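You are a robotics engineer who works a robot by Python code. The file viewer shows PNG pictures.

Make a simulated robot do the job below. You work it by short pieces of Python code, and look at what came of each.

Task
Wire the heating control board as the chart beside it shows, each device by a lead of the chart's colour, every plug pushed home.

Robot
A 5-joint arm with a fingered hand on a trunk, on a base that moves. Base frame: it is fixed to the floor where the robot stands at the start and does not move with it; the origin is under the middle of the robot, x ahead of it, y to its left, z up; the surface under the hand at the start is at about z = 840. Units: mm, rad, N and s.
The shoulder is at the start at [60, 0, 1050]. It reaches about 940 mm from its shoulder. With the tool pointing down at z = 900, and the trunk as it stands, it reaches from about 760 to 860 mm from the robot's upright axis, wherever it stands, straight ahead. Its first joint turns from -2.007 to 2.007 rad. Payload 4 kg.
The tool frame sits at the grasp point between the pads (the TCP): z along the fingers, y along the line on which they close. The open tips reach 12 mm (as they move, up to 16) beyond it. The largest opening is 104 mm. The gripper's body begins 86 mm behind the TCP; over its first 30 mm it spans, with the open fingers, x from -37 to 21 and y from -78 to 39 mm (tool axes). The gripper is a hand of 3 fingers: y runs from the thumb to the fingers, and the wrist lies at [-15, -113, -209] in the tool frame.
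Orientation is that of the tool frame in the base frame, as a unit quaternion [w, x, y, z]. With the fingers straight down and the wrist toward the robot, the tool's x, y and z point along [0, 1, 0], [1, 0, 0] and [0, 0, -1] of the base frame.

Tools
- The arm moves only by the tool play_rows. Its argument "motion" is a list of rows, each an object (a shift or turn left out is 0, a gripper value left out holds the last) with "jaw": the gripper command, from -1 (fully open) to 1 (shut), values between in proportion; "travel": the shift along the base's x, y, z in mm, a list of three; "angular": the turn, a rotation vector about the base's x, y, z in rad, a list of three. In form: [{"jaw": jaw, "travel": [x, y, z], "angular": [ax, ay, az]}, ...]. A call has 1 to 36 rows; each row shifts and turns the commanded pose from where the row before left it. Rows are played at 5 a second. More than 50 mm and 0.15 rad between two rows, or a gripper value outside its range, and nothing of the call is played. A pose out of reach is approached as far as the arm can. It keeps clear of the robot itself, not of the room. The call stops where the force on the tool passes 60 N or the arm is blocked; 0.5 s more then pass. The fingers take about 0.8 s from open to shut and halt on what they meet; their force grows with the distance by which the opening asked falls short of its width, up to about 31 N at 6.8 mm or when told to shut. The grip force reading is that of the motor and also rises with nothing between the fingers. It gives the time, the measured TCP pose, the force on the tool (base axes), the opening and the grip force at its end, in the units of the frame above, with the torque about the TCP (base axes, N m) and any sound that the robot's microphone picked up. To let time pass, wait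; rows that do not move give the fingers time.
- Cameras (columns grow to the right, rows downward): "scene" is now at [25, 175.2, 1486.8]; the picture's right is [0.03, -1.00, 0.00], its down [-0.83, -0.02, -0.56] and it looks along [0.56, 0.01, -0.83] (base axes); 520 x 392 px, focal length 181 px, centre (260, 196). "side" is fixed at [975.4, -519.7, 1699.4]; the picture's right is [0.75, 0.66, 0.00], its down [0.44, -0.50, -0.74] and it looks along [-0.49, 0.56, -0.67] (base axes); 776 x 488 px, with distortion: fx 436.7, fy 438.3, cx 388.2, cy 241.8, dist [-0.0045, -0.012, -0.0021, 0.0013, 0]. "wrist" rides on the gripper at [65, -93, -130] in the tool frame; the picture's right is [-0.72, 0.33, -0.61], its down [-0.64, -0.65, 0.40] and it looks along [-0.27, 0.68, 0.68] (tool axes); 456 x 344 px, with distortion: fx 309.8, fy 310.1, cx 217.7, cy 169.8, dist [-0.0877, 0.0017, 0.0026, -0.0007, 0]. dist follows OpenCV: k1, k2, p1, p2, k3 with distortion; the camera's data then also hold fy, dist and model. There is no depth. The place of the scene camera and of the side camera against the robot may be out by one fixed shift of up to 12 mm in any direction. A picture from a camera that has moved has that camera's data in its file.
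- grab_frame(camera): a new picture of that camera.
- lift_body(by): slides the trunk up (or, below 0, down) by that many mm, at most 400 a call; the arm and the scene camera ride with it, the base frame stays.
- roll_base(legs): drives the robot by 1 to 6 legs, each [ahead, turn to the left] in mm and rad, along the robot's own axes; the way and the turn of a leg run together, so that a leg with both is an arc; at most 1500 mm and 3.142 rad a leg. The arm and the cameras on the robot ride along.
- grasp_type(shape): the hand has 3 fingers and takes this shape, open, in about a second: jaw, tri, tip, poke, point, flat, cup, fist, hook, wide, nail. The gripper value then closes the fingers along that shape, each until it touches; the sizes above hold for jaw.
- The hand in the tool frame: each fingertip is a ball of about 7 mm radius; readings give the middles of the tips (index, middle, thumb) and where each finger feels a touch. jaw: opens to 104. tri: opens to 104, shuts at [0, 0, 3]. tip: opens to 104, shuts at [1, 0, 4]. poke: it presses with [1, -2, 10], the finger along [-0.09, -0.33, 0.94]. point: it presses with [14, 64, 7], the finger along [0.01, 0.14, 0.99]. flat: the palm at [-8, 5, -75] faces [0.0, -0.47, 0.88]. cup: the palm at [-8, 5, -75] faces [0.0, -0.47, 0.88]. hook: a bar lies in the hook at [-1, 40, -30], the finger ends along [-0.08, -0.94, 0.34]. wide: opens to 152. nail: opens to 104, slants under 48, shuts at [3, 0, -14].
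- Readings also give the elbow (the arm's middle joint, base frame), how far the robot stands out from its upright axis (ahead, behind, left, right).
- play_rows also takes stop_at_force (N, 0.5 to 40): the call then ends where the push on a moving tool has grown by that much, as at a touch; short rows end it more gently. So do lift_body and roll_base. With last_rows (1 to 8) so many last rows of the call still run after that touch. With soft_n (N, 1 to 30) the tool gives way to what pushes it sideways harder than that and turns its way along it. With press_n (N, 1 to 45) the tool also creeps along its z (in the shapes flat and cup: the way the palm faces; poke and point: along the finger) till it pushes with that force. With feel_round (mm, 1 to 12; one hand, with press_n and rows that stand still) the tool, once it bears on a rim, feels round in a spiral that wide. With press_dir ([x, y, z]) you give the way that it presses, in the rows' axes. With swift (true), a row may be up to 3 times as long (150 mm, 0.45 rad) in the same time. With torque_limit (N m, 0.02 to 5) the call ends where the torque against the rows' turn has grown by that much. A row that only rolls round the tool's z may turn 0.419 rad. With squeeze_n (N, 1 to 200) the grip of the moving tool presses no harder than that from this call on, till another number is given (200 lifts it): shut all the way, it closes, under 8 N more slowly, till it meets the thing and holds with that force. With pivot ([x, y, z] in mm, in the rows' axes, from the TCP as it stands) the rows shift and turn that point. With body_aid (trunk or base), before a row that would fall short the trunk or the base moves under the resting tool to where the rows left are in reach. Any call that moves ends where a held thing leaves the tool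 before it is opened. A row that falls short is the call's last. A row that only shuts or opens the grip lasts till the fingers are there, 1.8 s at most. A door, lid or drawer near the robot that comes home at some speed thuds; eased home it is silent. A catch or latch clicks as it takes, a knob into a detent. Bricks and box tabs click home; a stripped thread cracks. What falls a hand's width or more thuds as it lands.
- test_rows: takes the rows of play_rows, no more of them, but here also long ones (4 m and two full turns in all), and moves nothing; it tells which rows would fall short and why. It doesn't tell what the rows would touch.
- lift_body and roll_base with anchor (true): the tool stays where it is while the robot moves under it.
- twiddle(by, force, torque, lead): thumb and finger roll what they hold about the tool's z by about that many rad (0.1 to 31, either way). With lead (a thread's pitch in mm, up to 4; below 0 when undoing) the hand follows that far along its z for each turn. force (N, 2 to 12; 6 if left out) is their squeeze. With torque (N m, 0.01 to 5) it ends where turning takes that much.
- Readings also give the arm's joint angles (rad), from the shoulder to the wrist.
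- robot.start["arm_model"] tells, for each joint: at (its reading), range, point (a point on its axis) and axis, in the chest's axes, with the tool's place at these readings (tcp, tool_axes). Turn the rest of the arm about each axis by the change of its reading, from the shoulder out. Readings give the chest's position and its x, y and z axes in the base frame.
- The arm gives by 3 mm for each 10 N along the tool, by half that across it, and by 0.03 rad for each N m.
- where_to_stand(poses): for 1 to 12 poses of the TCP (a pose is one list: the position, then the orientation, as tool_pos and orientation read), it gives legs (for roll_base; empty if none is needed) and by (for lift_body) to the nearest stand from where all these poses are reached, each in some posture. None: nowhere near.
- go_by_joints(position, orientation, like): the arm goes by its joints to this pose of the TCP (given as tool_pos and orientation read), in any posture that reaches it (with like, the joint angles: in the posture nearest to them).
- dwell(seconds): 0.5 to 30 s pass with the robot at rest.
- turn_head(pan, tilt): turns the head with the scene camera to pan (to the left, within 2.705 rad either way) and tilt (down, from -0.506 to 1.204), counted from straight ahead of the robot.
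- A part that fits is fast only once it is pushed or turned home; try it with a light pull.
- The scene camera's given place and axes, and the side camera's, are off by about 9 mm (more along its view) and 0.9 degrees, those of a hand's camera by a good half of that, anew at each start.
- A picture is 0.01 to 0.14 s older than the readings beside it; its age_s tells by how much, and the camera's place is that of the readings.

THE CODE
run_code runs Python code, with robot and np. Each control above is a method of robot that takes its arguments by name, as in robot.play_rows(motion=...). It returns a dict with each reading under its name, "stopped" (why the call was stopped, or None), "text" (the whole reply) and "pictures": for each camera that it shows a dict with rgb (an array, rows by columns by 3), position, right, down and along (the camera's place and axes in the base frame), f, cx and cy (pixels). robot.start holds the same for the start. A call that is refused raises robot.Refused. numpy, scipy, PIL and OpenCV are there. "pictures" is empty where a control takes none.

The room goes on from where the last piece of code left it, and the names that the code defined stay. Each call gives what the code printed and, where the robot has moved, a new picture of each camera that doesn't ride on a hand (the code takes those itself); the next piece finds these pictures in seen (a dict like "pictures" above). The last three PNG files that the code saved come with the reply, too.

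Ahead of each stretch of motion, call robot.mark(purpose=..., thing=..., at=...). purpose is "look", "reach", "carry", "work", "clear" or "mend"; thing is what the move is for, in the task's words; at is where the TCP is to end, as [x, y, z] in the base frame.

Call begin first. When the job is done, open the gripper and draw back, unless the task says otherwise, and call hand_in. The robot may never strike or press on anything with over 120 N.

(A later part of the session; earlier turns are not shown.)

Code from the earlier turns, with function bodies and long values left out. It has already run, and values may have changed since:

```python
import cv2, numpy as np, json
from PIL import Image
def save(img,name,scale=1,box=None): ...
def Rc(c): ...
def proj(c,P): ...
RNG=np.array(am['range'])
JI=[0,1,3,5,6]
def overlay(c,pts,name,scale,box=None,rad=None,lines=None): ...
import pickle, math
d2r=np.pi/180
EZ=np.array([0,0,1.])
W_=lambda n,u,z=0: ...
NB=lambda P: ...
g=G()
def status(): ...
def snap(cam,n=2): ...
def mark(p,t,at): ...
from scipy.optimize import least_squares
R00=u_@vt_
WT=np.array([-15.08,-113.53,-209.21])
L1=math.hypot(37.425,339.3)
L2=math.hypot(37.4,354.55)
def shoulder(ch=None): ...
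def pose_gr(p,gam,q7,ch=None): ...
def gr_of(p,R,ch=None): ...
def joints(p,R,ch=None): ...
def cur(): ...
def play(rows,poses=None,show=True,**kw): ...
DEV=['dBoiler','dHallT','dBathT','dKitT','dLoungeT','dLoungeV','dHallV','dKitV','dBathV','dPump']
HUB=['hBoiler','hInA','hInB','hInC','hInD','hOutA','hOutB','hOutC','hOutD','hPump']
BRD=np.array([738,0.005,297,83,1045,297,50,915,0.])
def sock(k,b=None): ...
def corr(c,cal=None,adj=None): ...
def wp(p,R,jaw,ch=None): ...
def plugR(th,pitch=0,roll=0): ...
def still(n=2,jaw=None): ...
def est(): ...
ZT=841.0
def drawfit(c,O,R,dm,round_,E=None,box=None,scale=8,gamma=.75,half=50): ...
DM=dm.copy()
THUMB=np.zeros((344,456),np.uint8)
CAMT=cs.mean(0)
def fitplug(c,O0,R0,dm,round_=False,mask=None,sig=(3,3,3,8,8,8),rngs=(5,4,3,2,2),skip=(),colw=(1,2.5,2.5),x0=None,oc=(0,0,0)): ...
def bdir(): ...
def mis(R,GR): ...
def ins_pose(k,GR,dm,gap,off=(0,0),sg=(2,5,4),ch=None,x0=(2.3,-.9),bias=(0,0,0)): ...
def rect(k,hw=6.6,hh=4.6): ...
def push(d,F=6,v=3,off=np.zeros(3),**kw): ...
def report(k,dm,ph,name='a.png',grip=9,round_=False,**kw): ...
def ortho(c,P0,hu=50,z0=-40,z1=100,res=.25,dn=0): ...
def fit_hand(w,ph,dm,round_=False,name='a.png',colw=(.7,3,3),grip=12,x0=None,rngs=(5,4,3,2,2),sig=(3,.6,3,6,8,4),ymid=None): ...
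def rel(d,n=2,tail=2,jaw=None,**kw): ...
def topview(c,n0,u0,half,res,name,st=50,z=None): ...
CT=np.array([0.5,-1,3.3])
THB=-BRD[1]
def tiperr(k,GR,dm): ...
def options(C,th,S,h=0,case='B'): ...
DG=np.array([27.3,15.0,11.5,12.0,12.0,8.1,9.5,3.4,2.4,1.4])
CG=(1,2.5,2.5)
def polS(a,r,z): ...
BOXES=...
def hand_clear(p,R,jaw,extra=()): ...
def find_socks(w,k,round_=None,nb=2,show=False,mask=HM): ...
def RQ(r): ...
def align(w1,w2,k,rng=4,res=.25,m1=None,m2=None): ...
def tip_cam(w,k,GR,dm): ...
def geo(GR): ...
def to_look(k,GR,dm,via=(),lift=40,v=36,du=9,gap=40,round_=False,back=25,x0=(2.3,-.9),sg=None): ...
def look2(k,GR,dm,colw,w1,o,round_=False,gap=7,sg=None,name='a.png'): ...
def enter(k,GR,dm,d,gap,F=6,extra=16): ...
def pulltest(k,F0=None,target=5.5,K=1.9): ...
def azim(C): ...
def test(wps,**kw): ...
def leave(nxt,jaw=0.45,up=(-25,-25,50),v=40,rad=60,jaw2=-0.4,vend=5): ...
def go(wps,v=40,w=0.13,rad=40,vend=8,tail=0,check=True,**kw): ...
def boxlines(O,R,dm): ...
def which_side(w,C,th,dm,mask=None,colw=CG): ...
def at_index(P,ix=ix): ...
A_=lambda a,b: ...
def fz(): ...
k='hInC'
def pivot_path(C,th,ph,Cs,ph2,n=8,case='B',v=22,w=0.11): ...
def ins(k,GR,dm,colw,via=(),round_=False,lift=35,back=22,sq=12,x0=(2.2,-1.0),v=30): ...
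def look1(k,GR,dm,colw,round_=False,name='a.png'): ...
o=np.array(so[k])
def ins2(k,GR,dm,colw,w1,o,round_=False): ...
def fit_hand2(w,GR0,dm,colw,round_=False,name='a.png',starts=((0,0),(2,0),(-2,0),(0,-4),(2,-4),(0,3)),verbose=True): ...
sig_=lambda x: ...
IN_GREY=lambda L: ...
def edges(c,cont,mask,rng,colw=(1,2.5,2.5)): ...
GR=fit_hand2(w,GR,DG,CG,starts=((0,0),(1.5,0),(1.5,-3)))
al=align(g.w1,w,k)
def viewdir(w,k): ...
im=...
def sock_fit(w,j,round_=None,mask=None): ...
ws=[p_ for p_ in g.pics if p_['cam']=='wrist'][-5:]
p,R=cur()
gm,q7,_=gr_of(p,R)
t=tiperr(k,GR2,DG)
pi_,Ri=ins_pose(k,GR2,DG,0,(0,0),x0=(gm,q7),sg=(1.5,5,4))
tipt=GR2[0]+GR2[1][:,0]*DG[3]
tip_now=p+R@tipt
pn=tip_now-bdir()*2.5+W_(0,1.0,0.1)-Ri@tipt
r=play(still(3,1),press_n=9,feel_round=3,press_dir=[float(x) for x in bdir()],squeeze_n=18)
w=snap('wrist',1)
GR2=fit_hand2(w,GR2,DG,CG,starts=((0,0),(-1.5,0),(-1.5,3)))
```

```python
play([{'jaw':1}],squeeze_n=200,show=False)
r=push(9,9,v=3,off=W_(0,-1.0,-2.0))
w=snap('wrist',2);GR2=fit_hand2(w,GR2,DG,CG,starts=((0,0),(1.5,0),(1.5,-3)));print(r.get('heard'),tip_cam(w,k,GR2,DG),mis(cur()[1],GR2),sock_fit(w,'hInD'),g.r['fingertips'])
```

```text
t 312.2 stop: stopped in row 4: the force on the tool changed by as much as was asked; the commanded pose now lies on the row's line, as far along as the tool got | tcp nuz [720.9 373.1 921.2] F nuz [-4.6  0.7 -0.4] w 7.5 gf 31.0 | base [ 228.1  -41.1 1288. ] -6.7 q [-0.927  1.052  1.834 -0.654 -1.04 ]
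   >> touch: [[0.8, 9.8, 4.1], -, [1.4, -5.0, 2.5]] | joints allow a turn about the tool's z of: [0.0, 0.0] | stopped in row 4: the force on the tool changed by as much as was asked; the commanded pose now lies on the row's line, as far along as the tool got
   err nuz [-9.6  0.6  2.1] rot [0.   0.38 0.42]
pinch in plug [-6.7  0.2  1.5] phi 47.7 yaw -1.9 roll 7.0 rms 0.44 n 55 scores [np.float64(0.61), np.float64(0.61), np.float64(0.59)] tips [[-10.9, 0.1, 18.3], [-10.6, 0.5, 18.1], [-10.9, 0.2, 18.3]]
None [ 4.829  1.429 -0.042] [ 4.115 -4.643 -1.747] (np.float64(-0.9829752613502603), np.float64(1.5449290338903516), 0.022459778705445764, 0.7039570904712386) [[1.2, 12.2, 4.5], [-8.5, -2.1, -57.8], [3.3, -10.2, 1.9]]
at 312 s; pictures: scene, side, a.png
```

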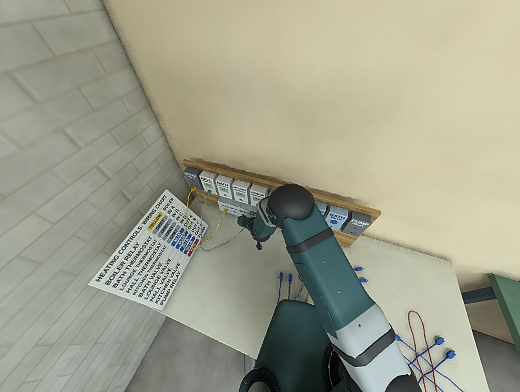

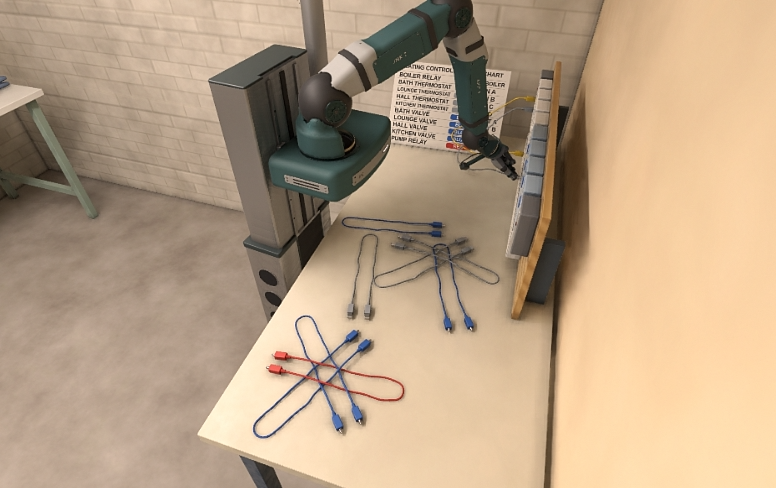

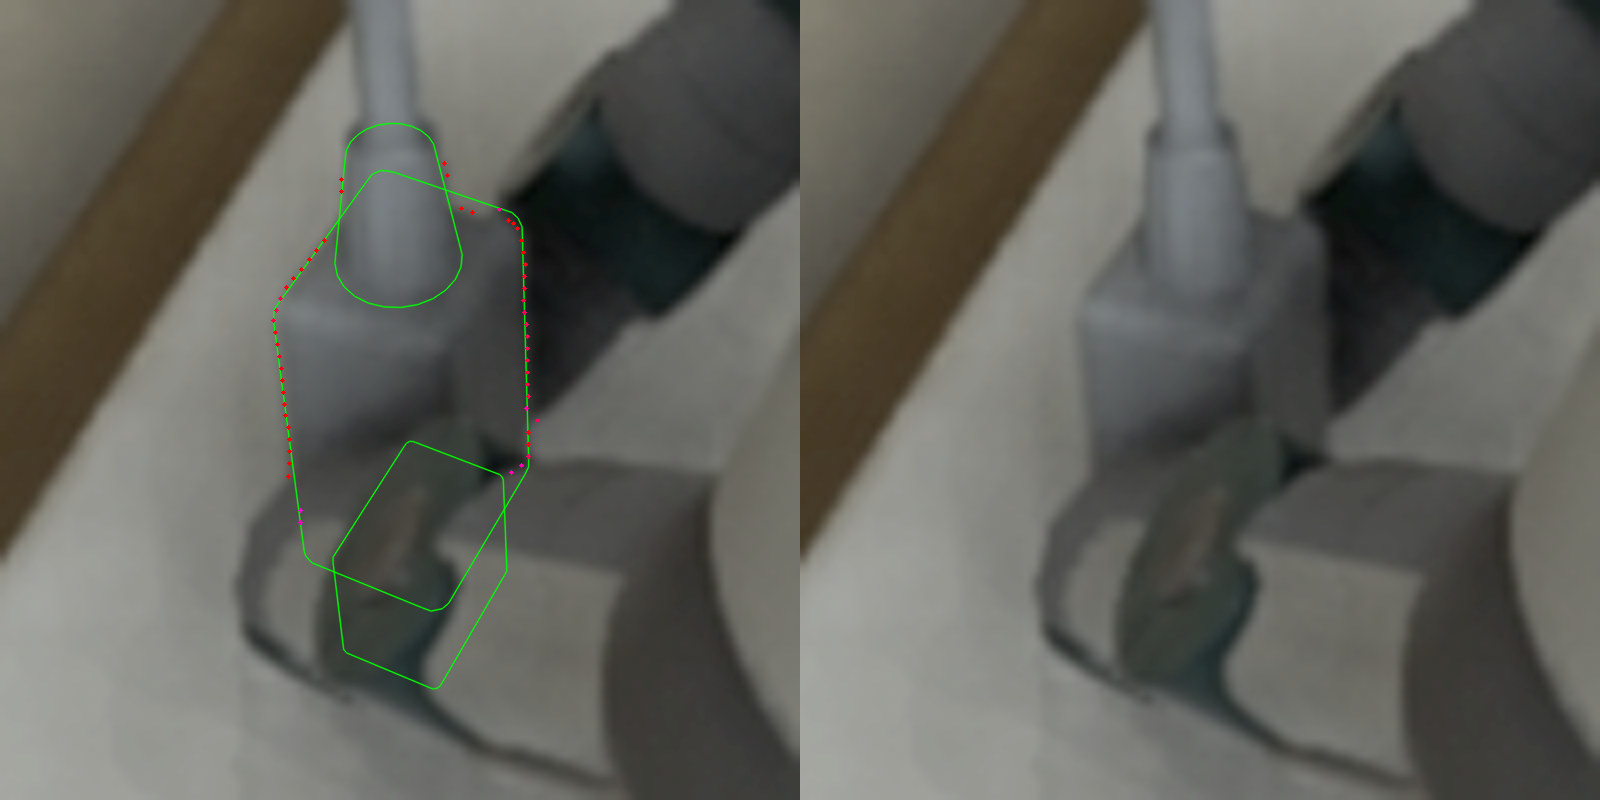

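```python
def regrip(k,dm,colw,GR,round_=False,want=(-15,-0.3),jaw=0.52):
    pz=GR[1].T@(CT-GR[0]);F=-NB(np.array(g.r['contact_force']))[0]
    mark('reach',g.thing,cur()[0]+bdir()*(want[0]-pz[0]))
    play([{'jaw':jaw}],show=False)
    back=want[0]-pz[0]-max(F,0)*0.25;dn=want[1]-pz[2]
    rel(bdir()*back+EZ*dn,2,1)
    w=snap('wrist',2);c=corr(w);save(w['rgb'],'b.png',2)
    M2=np.zeros_like(THUMB);M2[256:,180:]=1
    O_,R_,inf=fitplug(c,sock(k)-bdir()*6+EZ*1,plugR(THB,3*d2r,0),dm,round_,M2,sig=(3,1.5,1.5,4,6,4),skip=(2,),colw=colw,rngs=(6,5,3,2,2));print('offset',inf['x'].round(1),'rms %.2f'%inf['rms'])
    Image.fromarray(drawfit(c,O_,R_,dm,round_,inf['E'])).save('a.png')
    Rt=Rc(w).T@CAMT[3:].reshape(3,3);pt=w['position']-Rt@CAMT[:3];pz=R_.T@(pt+Rt@CT-O_);print('pinch in plug',pz.round(1));return pz
pz=regrip(k,DG,CG,GR2)
```

```text
t 315.4 stop: None | tcp nuz [715.9 372.8 918.6] F nuz [ 0.4  0.  -0.7] w 26.4 gf 0.0 | base [ 228.6  -43.8 1287.8] -6.7 q [-0.935  1.054  1.848 -0.672 -1.04 ]
   >> joints allow a turn about the tool's z of: [0.0, 0.0]
offset [-0.2  0.5  0.8  4.2  4.7 -5.4] rms 0.27
pinch in plug [-14.7  -2.4   0.1]
at 315 s; pictures: scene, side, b.png, a.png
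```

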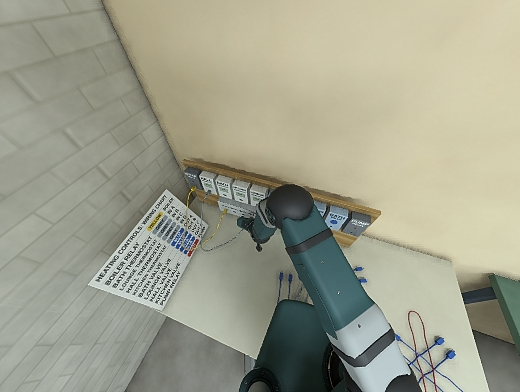

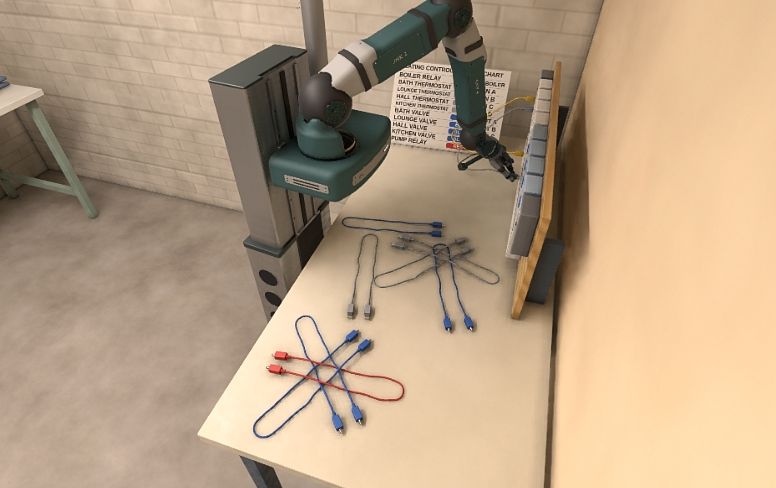

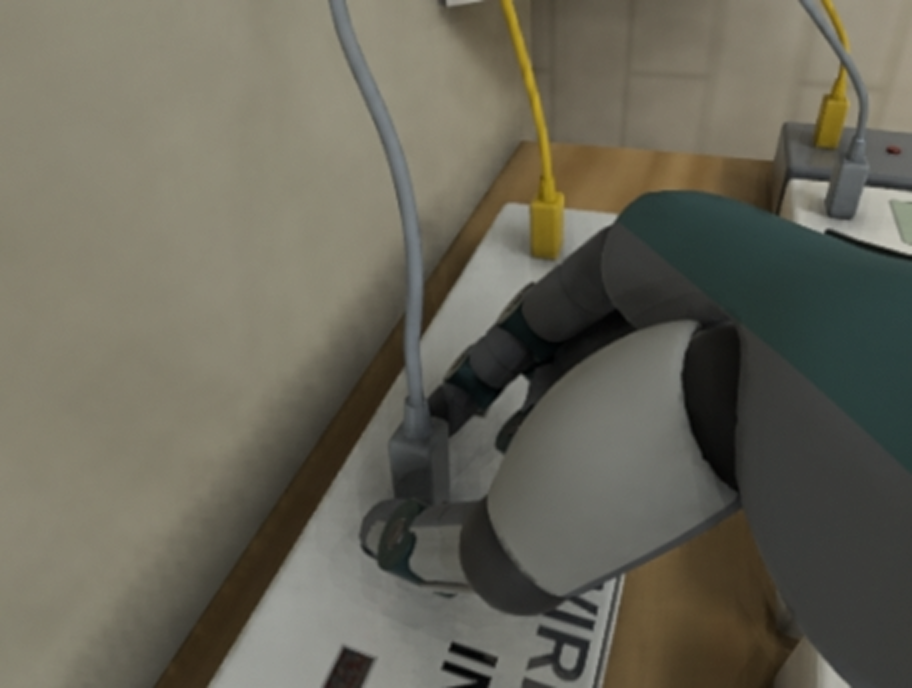

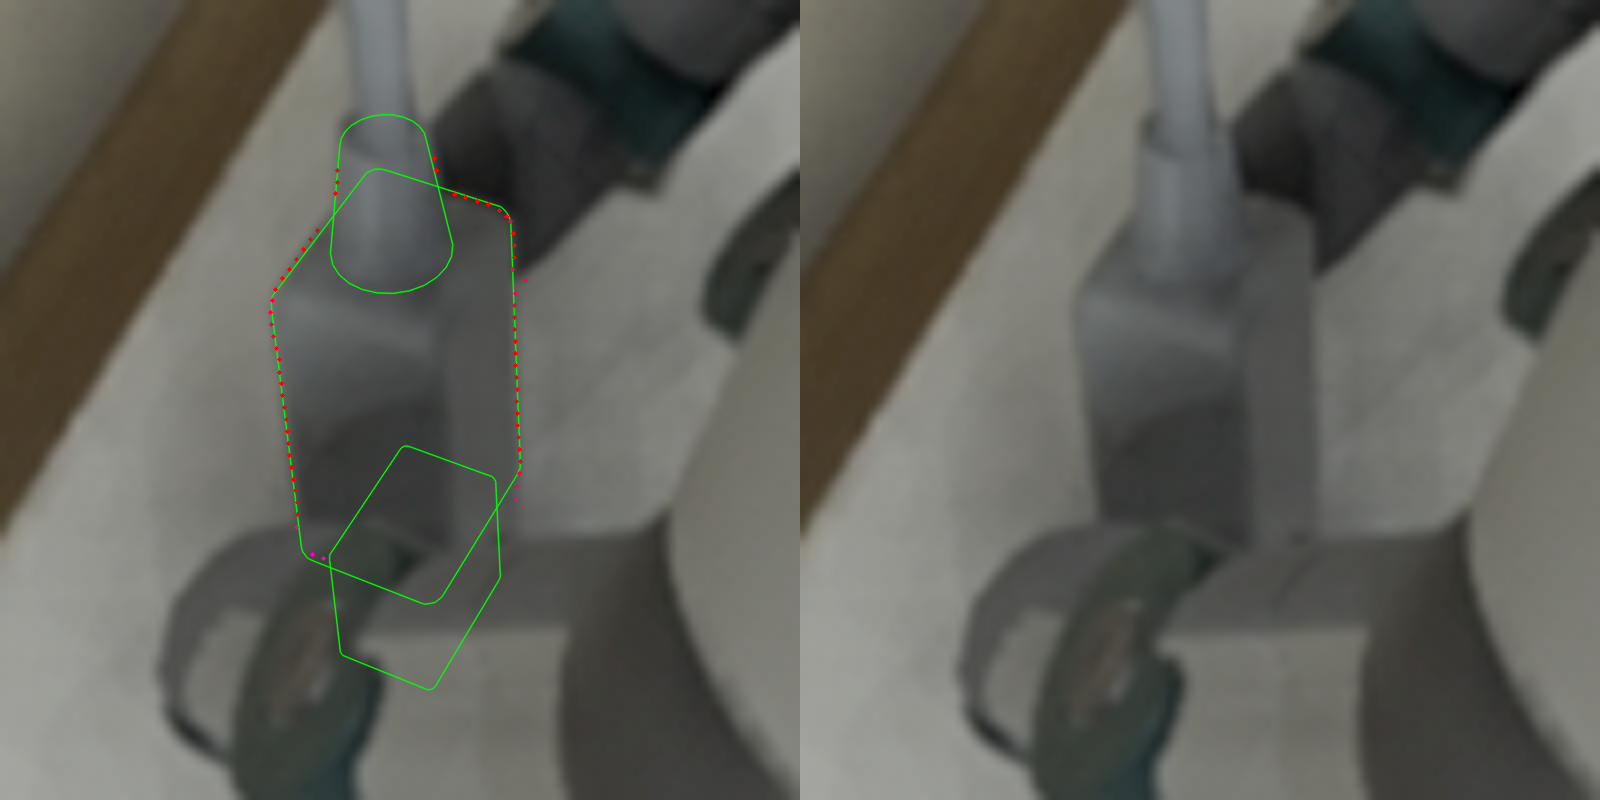

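```python
status()
w=snap('wrist',1);save(w['rgb'],'a.png',2)
s=snap('scene',1);save(s['rgb'],'b.png',2)
s2=snap('side',1);save(s2['rgb'],'c.png',2)
```

```text
t 315.4 stop: None | tcp nuz [715.9 372.8 918.6] F nuz [ 0.4  0.  -0.7] w 26.4 gf 0.0 | base [ 228.6  -43.8 1287.8] -6.7 q [-0.935  1.054  1.848 -0.672 -1.04 ]
   >> joints allow a turn about the tool's z of: [0.0, 0.0]
at 315 s; pictures: a.png, b.png, c.png
```

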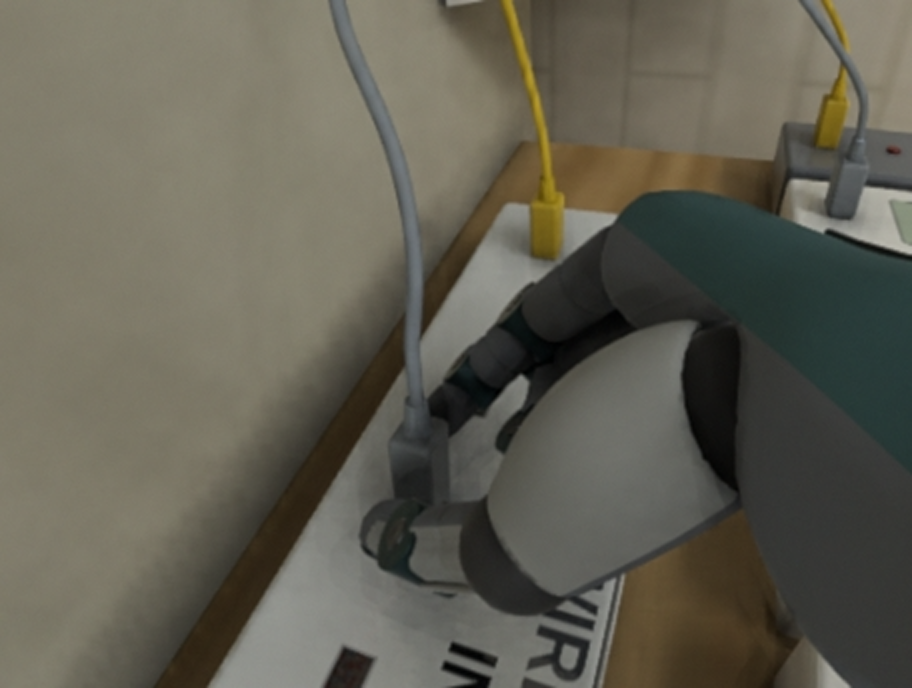

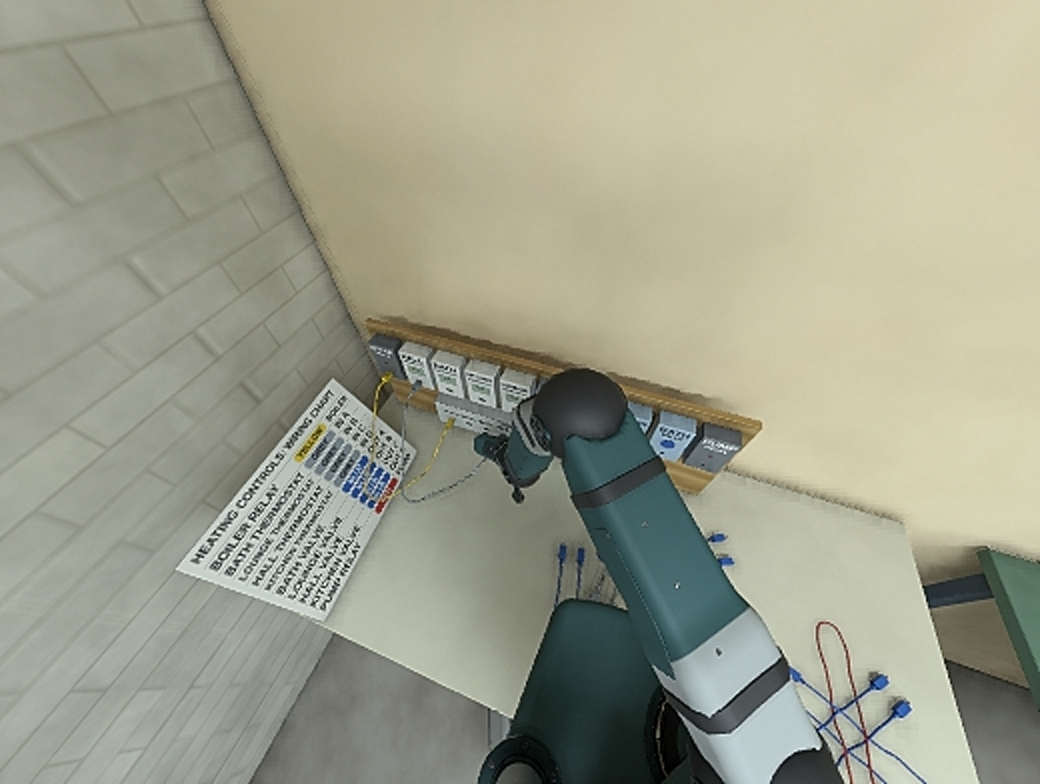

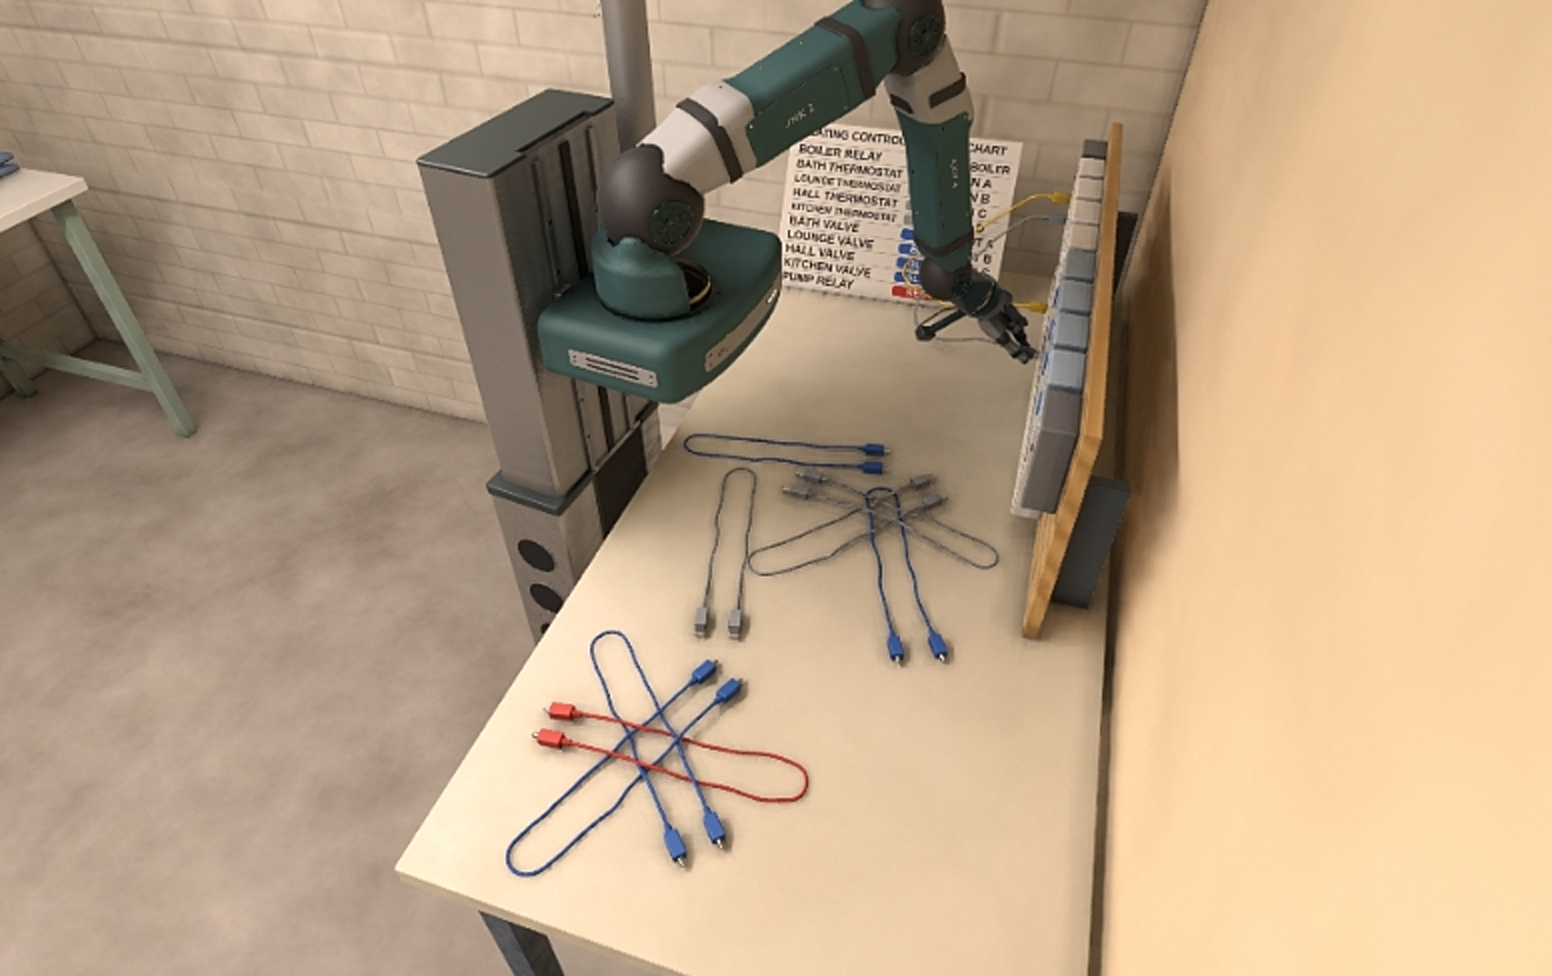

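```python
k='hInC'
mark('work',g.thing,cur()[0]+bdir()*6)
play([{'jaw':1}],squeeze_n=200)
GR=report(k,DG,47*d2r,grip=14,colw=CG)
r=push(16,22,v=3,off=W_(0,0,-1.5))
print(r['text'][-300:])
```

```text
t 317.1 stop: None | tcp nuz [716.3 372.9 918.6] F nuz [ 1.3 -1.3 -0.2] w 10.1 gf 30.8 | base [ 228.8  -44.  1287.8] -6.7 q [-0.935  1.054  1.848 -0.672 -1.038]
   >> mean force: [0.38, 0.28, 0.13] | touch: [[1.1, 7.6, 3.7], -, [-0.4, -7.4, 1.9]] | joints allow a turn about the tool's z of: [0.0, 0.0]
pinch in plug [-14.1   0.2   0.8] phi 44.4 yaw 0.7 roll 5.7 rms 0.20 n 43 tip(tool) [-17.7  -0.4  22.2] ys [-0.9 -1.2  0.1]
tip-socket nuz [ 4.9  0.2 -0. ] mis [ 2.8 -1.5  1.7] tips [0.7, 10.3, 4.3] [0.4, -12.1, 2.5]
t 318.6 stop: None | tcp nuz [722.6 374.9 918.8] F nuz [-13.6   2.3   2.5] w 10.2 gf 30.9 | base [ 226.2  -44.6 1288.4] -6.6 q [-0.922  1.061  1.822 -0.651 -1.038]
   >> touch: [[2.7, 8.0, 4.7], -, [2.4, -7.1, 1.7]] | joints allow a turn about the tool's z of: [0.0, 0.0] | heard: snap
   err nuz [-9.6  2.1  1.7] rot [-0.12  0.22  0.28]
trunk travel left (down, up): [-801.0, 189.0]
robot x, y, heading: [225.4, 56.2, 0.304]
stands out: [459.0, 286.0, 511.0, 326.0]
chest position: [224.6, 52.1, 1288.4]
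chest axes: [[0.9534, 0.3018, 0.0017], [-0.3018, 0.9534, -0.0002], [-0.0017, -0.0004, 1.0]]
head pan, tilt: [0.45, 0.902]
heard: snap
at 319 s; pictures: scene, side, a.png
```

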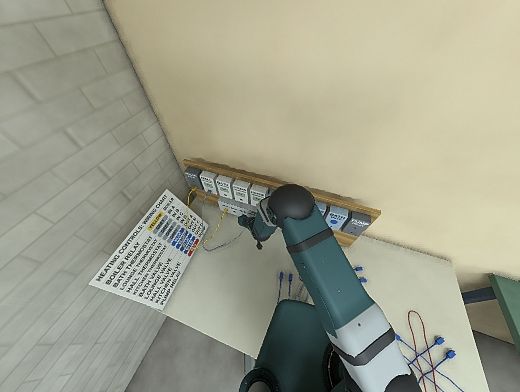

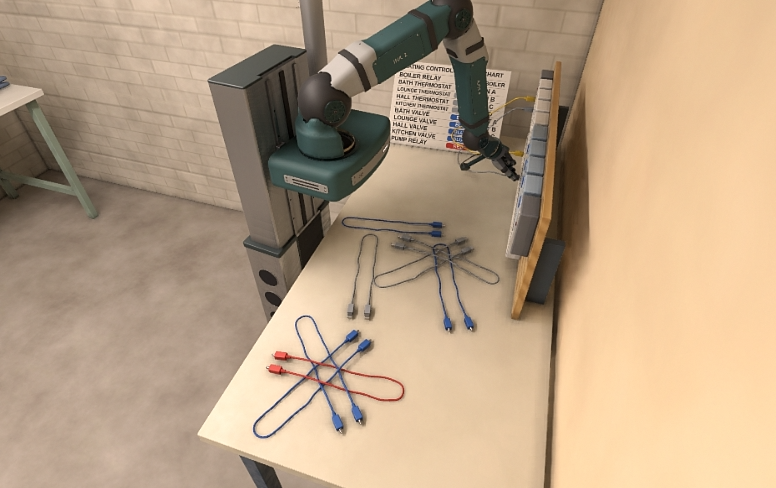

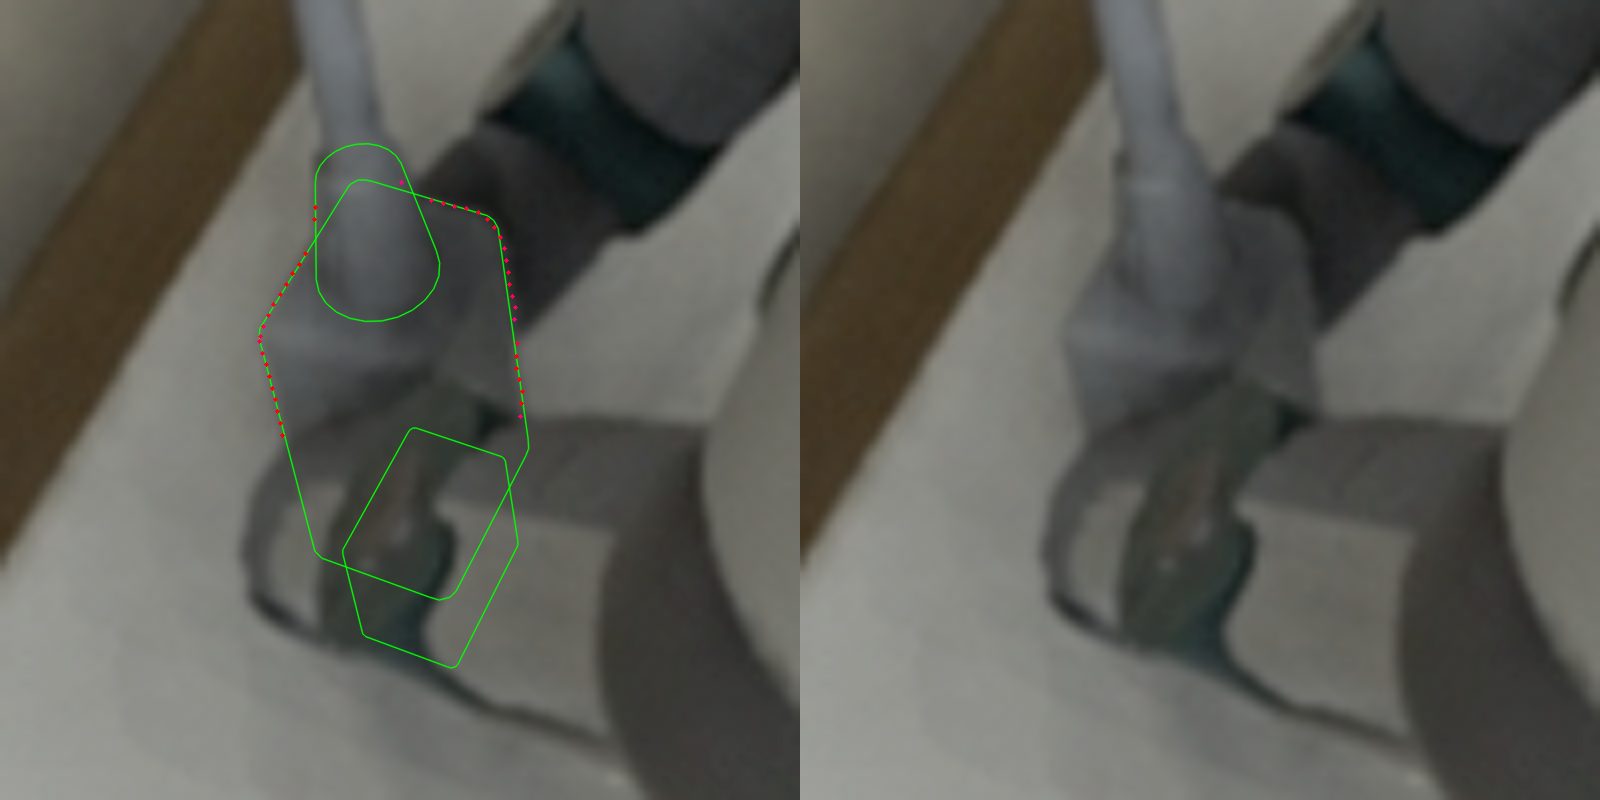

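```python
r=pulltest(k)
GR=report(k,DG,45*d2r,grip=11,colw=CG)
```

```text
t 319.8 stop: None | tcp nuz [721.3 373.7 918. ] F nuz [ 4.4 -1.5  2.2] w 9.6 gf 30.8 | base [ 229.8  -42.5 1288. ] -6.7 q [-0.929  1.063  1.834 -0.674 -1.037]
   >> mean force: [3.03, 0.86, 1.68] | touch: [[1.0, 8.4, 3.2], -, [0.2, -7.2, 1.8]] | joints allow a turn about the tool's z of: [0.0, 0.0]
   mean F nuz [ 3.12 -0.46  1.68]
pinch in plug [-14.1   0.3   0.4] phi 43.7 yaw 1.5 roll 4.9 rms 0.24 n 42 tip(tool) [-18.1  -0.1  21.7] ys [-0.9 -1.2  0.6]
tip-socket nuz [9.9 1.2 0. ] mis [ 2.5 -0.7  2. ] tips [0.7, 10.3, 4.3] [-0.3, -12.1, 2.9]
at 320 s; pictures: scene, side, a.png
```

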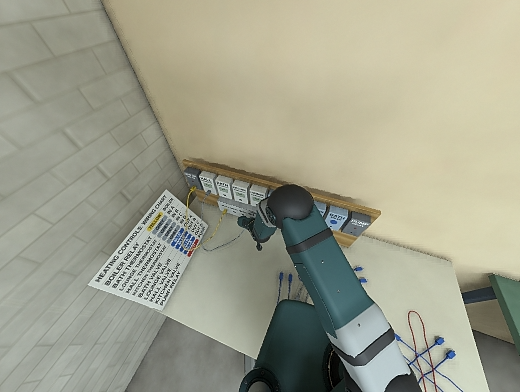

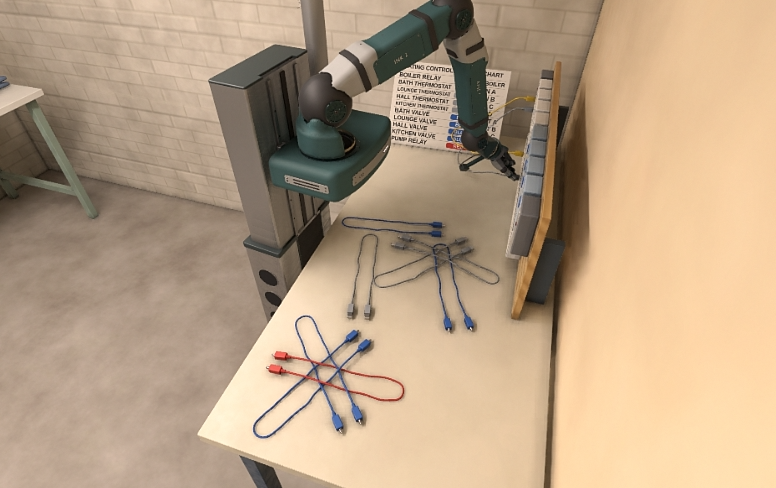

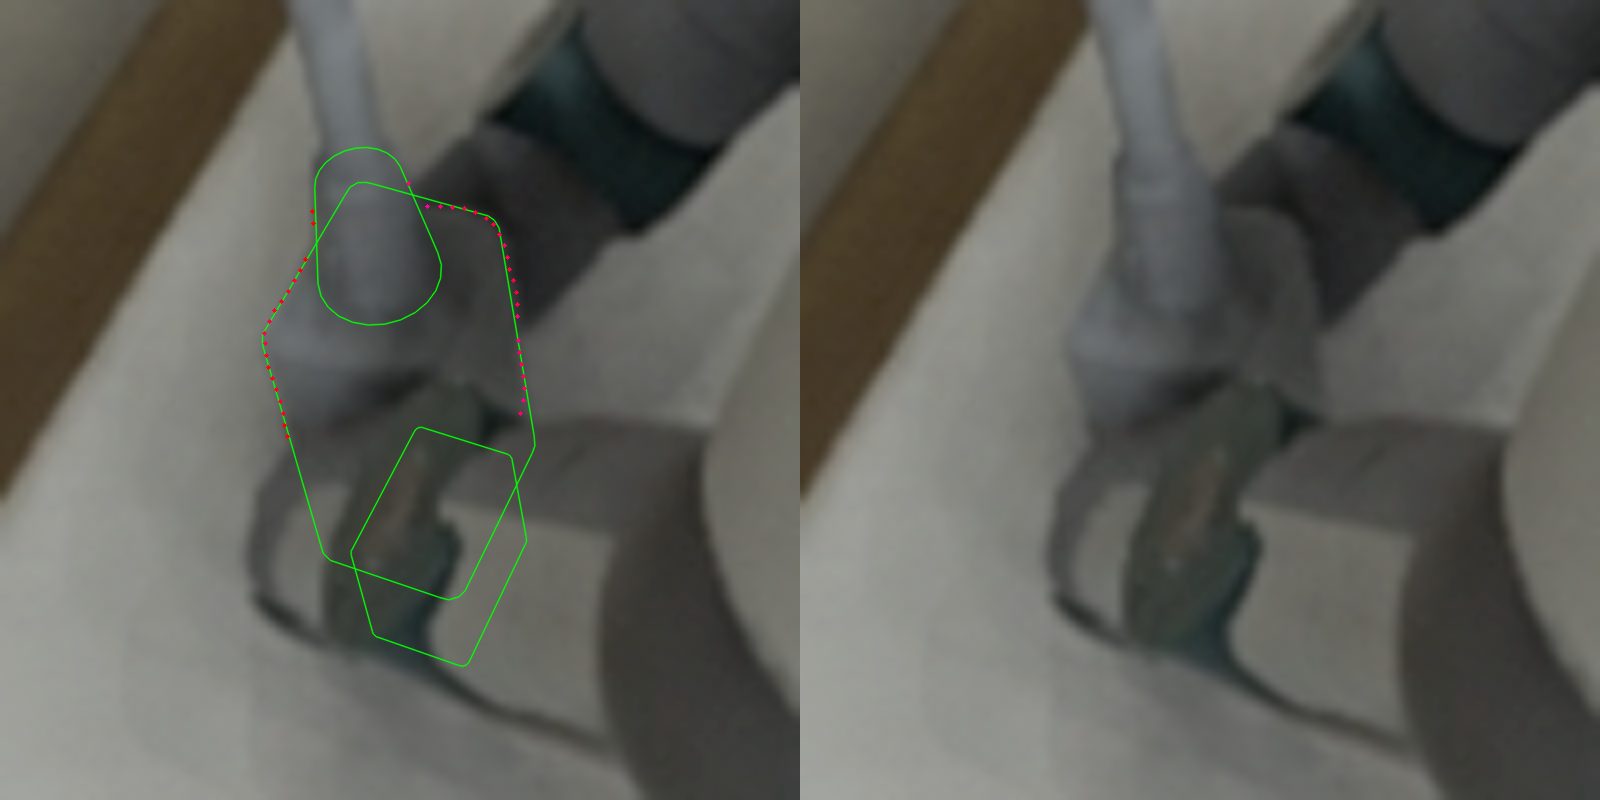

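```python
print(RNG,JI,WT,R00,L1,L2,NB(shoulder()),BOXES)
PL={'gB1':((389,-236),-74),'gB2':((430,-226),-74),'gC1':((453,56),-168),'gC2':((446,20),-168),'gD1':((608,94),30),'gD2':((631,57),30),'bD1':((528,148),10),'bD2':((534,105),10)}
for S in [(288,-51),(288,-150),(288,-300),(100,-30),(0,-20),(200,200),(288,300),(100,300)]:
    print(S)
    for nm,(c,th) in PL.items():
        for case in 'BA':
            o=[x for x in options(W_(c[0],c[1],ZT+9.5),th*d2r,S,0,case) if x[3]]
            if o: print('   ',nm,case,o)
```

```text
[[-1.955  1.955]
 [-0.314  2.705]
 [ 0.     0.   ]
 [ 0.035  2.566]
 [ 0.     0.   ]
 [-2.007  2.007]
 [-3.002  3.002]] [0, 1, 3, 5, 6] [ -15.08 -113.53 -209.21] [[ 0.    -0.799  0.602]
 [ 1.     0.     0.   ]
 [ 0.     0.602  0.799]] 341.3577604581446 356.5171279195433 [ 289.387  -49.459 1288.   ] {'hub': (0, 42, 25, 570, 882, 976), 'dev': (0, 42, -120, 714, 1023, 1139), 'board': (40, 60, -145, 740, 841, 1160), 'wall': (135, 300, -3000, 3000, 0, 3000)}
(288, -51)
(288, -150)
    gC1 A [(-49, array([-1.  ,  1.59,  2.48, -1.94, -1.09]), 296, True)]
    bD1 B [(49, array([-0.96,  1.34,  2.32, -1.53, -1.08]), 347, True)]
    bD2 B [(60, array([-0.89,  1.52,  2.31, -1.84, -1.24]), 350, True)]
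(288, -300)
    gB1 A [(32, array([-0.89,  1.2 ,  2.19,  0.57, -2.34]), 384, True)]
    gB2 A [(19, array([-0.68,  1.12,  2.21,  0.53, -2.63]), 380, True)]
    gC1 B [(39, array([-1.08,  1.4 ,  1.2 ,  1.45,  2.21]), 616, True)]
    gC1 A [(-31, array([-1.18,  1.17,  2.31, -1.16, -0.79]), 348, True)]
    gC2 B [(43, array([-1.05,  1.37,  1.32,  1.4 ,  2.15]), 594, True)]
    gC2 A [(-33, array([-1.16,  1.21,  2.39, -1.3 , -0.82]), 324, True)]
    bD1 B [(33, array([-1.11,  1.15,  2.01, -0.86, -0.83]), 436, True)]
    bD2 B [(37, array([-1.07,  1.17,  2.12, -1.03, -0.9 ]), 406, True)]
(100, -30)
    gB1 B [(54, array([ 0.54,  1.44,  2.34, -1.72, -1.15]), 338, True)]
    gB2 B [(45, array([ 0.47,  1.3 ,  2.33, -1.45, -1.03]), 344, True)]
(0, -20)
    gB1 B [(43, array([ 0.45,  1.22,  2.19, -1.22, -0.99]), 384, True)]
    gB2 B [(38, array([ 0.4 ,  1.18,  2.11, -1.03, -0.91]), 408, True)]
(200, 200)
    gC1 B [(-40, array([ 0.66,  1.51,  2.46, -1.74,  0.95]), 304, True)]
    gC2 B [(-31, array([ 0.76,  1.37,  2.47, -1.52,  0.79]), 299, True)]
    gC2 A [(62, array([ 0.5 ,  1.6 ,  1.1 ,  1.63, -1.88]), 631, True)]
    gD1 A [(39, array([ 0.35,  1.28,  2.24, -1.28,  0.94]), 370, True)]
    gD2 A [(34, array([ 0.41,  1.22,  2.17, -1.09,  0.85]), 392, True)]
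(288, 300)
    gC1 B [(-13, array([ 1.07,  1.22,  2.51, -1.26,  0.37]), 288, True)]
    gC1 A [(25, array([ 0.86,  1.2 ,  1.73,  0.97, -2.49]), 507, True)]
    gC2 B [(-10, array([ 1.14,  1.16,  2.45, -1.13,  0.28]), 305, True)]
    gC2 A [(19, array([ 0.96,  1.19,  1.69,  0.97, -2.63]), 516, True)]
    gD1 B [(-29, array([ 0.47,  1.35,  1.31,  1.28, -2.39]), 596, True)]
    gD1 A [(18, array([ 0.66,  1.14,  2.33, -1.04,  0.5 ]), 343, True)]
    gD2 B [(-25, array([ 0.53,  1.4 ,  1.16,  1.35, -2.48]), 622, True)]
    gD2 A [(16, array([ 0.69,  1.11,  2.23, -0.9 ,  0.45]), 373, True)]
    bD1 A [(39, array([ 0.7 ,  1.51,  2.47, -1.74,  0.92]), 299, True)]
    bD2 B [(-60, array([ 0.54,  1.6 ,  1.08,  1.63, -1.9 ]), 634, True)]
    bD2 A [(31, array([ 0.79,  1.35,  2.46, -1.49,  0.79]), 303, True)]
(100, 300)
    gC1 B [(-36, array([ 0.7 ,  1.25,  2.23, -1.2 ,  0.88]), 374, True)]
    gC2 B [(-31, array([ 0.77,  1.19,  2.19, -1.05,  0.78]), 385, True)]
    gD1 A [(31, array([ 0.45,  1.2 ,  1.89, -0.76,  0.78]), 467, True)]
    gD2 A [(28, array([ 0.49,  1.21,  1.76, -0.62,  0.72]), 499, True)]
    bD2 A [(68, array([ 0.51,  1.55,  1.97, -1.64,  1.33]), 446, True)]
at 320 s; pictures: none, as the robot has not moved
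```

```python
P=W_(550,10,ZT+4);L=[]
for c in g.pics:
    if c['cam']!='wrist': continue
    d=(P-c['position'])@c['along']
    if d<50: continue
    uv=proj(c,P)[0];q=(P-c['position'])/np.linalg.norm(P-c['position'])
    if 10<uv[0]<446 and 10<uv[1]<334 and q@c['along']>.7: L.append((round(d),c['id'],uv.round(),c['r']['time_s']))
print(sorted(L,key=lambda x:x[0])[:10])
s2=snap('side',4)
topview(s2,520,0,260,.5,'a.png')
if L:
    c=g.pics[sorted(L,key=lambda x:x[0])[0][1]];save(c['rgb'],'b.png',2)
```

```text
[(395, 56, array([271.,  91.]), 134.9), (575, 12, array([340., 334.]), 18.4)]
at 320 s; pictures: a.png, b.png
```

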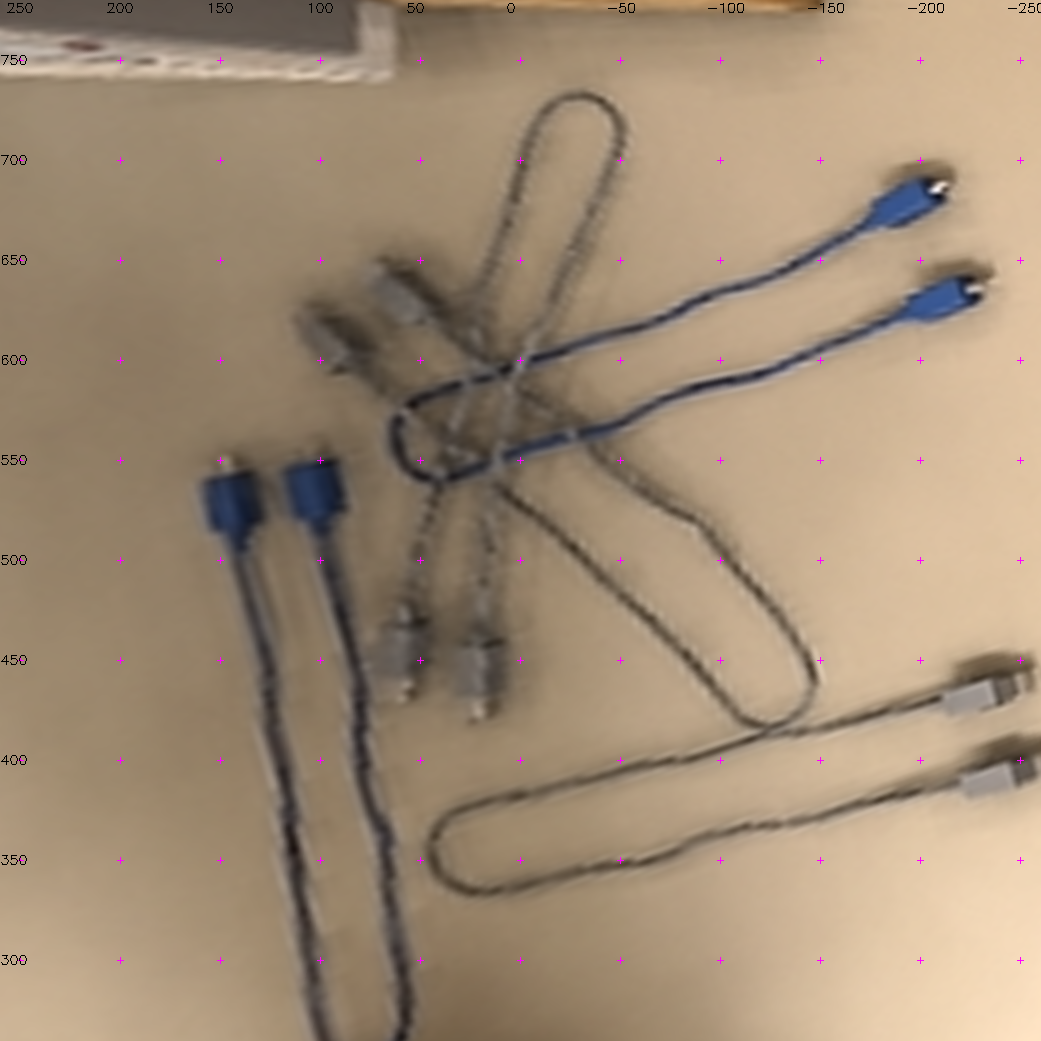

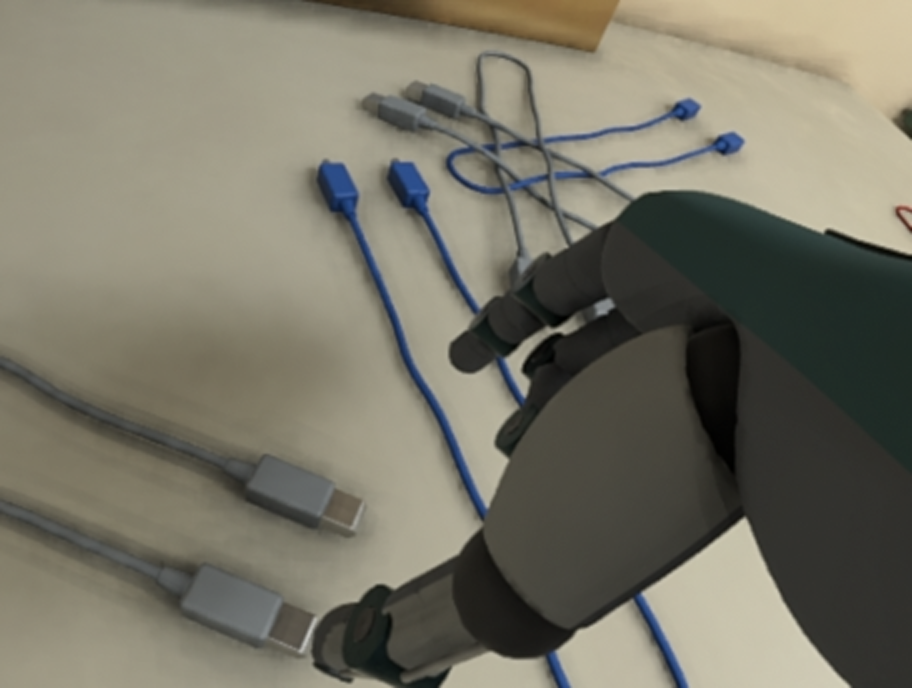

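```python
def campose(p,R):
    d=dict(g.pics[-1] if g.pics[-1]['cam']=='wrist' else [c for c in g.pics if c['cam']=='wrist'][-1]);d.pop('lab',None)
    d['position']=p+R@CAMT[:3];d['right'],d['down'],d['along']=(R@CAMT[3:].reshape(3,3).T).T;return d
def look_pose(P,dist=170,uv=(130,140),zmin=ZT+80,x0=None,ch=None,wg=(3,3)):
    p,R=cur();gm,q7,_=gr_of(p,R);x0=np.r_[P+EZ*100,gm,q7] if x0 is None else x0
    def f(x):
        R=pose_gr(x[:3],x[3],x[4],ch);c=campose(x[:3],R);q,D=joints(x[:3],R,ch);pen=0 if q is not None else 50
        if q is not None: pen=sum(max(0,RNG[j][0]+.15-q[i])+max(0,q[i]-RNG[j][1]+.15) for i,j in enumerate(JI))*50
        return np.r_[(proj(c,P)[0]-uv)/10,(np.linalg.norm(P-c['position'])-dist)/10,max(0,zmin-x[2])/2,(x[3]-x0[3])*wg[0],(x[4]-x0[4])*wg[1],pen]
    x=least_squares(f,x0,x_scale=[50,50,50,.2,.2]).x;return (x[:3],x[3],x[4])
P=W_(570,15,ZT+4);p,R=cur();gm,q7,_=gr_of(p,R)
lp=look_pose(P,190,(120,130),x0=np.r_[P+EZ*100,2.8,-.5]);R2=pose_gr(*lp);c=campose(lp[0],R2)
print(NB(lp[0]).round(),lp[1:],joints(lp[0],R2),proj(c,P),NB(c['position']).round(),NB(c['along']).round(2),hand_clear(lp[0],R2,-.4))
```

```text
[622. -20. 920.] (np.float64(2.8102714674076115), np.float64(-1.1125114074128857)) (array([-0.28 ,  0.762,  2.422, -0.374, -1.113]), 314.55875655956737) [[111.643 128.888]] [ 512.   -5. 1053.] [ 0.59  0.1  -0.8 ] (81.8, 'hub', array([-13.,  35., -22.]))
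at 320 s; pictures: none, as the robot has not moved
```

```python
w=leave(True);save(w['rgb'],'b.png',2)
mark('reach','grey lead',lp[0]+EZ*10)
p,R=est();gm,q7,_=gr_of(p,R)
go([(W_(660,250,985),2.5,-1.08,0.0),(lp[0]+EZ*10,lp[1],lp[2],0.0)],v=42,rad=100)
w=snap('wrist',3);save(w['rgb'],'a.png',3)
```

```text
t 322.6 stop: None | tcp nuz [693.4 348.  967.2] F nuz [ 0.4 -0.5 -0.8] w 74.6 gf 0.1 | base [ 229.5  -42.2 1287.9] -6.7 q [-0.932  0.887  2.039 -0.7   -1.04 ]
   >> joints allow a turn about the tool's z of: [0.0, 0.0]
   err nuz [-2.7 -1.1 -0.6] rot [-0.1  -0.21  0.19]
t 325.5 stop: None | tcp nuz [619.4 -20.7 930.1] F nuz [-0.2 -0.1  0.2] w 51.1 gf 0.1 | base [ 229.4  -42.3 1288. ] -6.7 q [-0.279  0.723  2.435 -0.34  -1.112]
   >> joints allow a turn about the tool's z of: [0.0, 0.0]
   err nuz [-2.2 -0.5  0.4] rot [0.05 0.31 0.09]
at 326 s; pictures: scene, side, b.png, a.png
```

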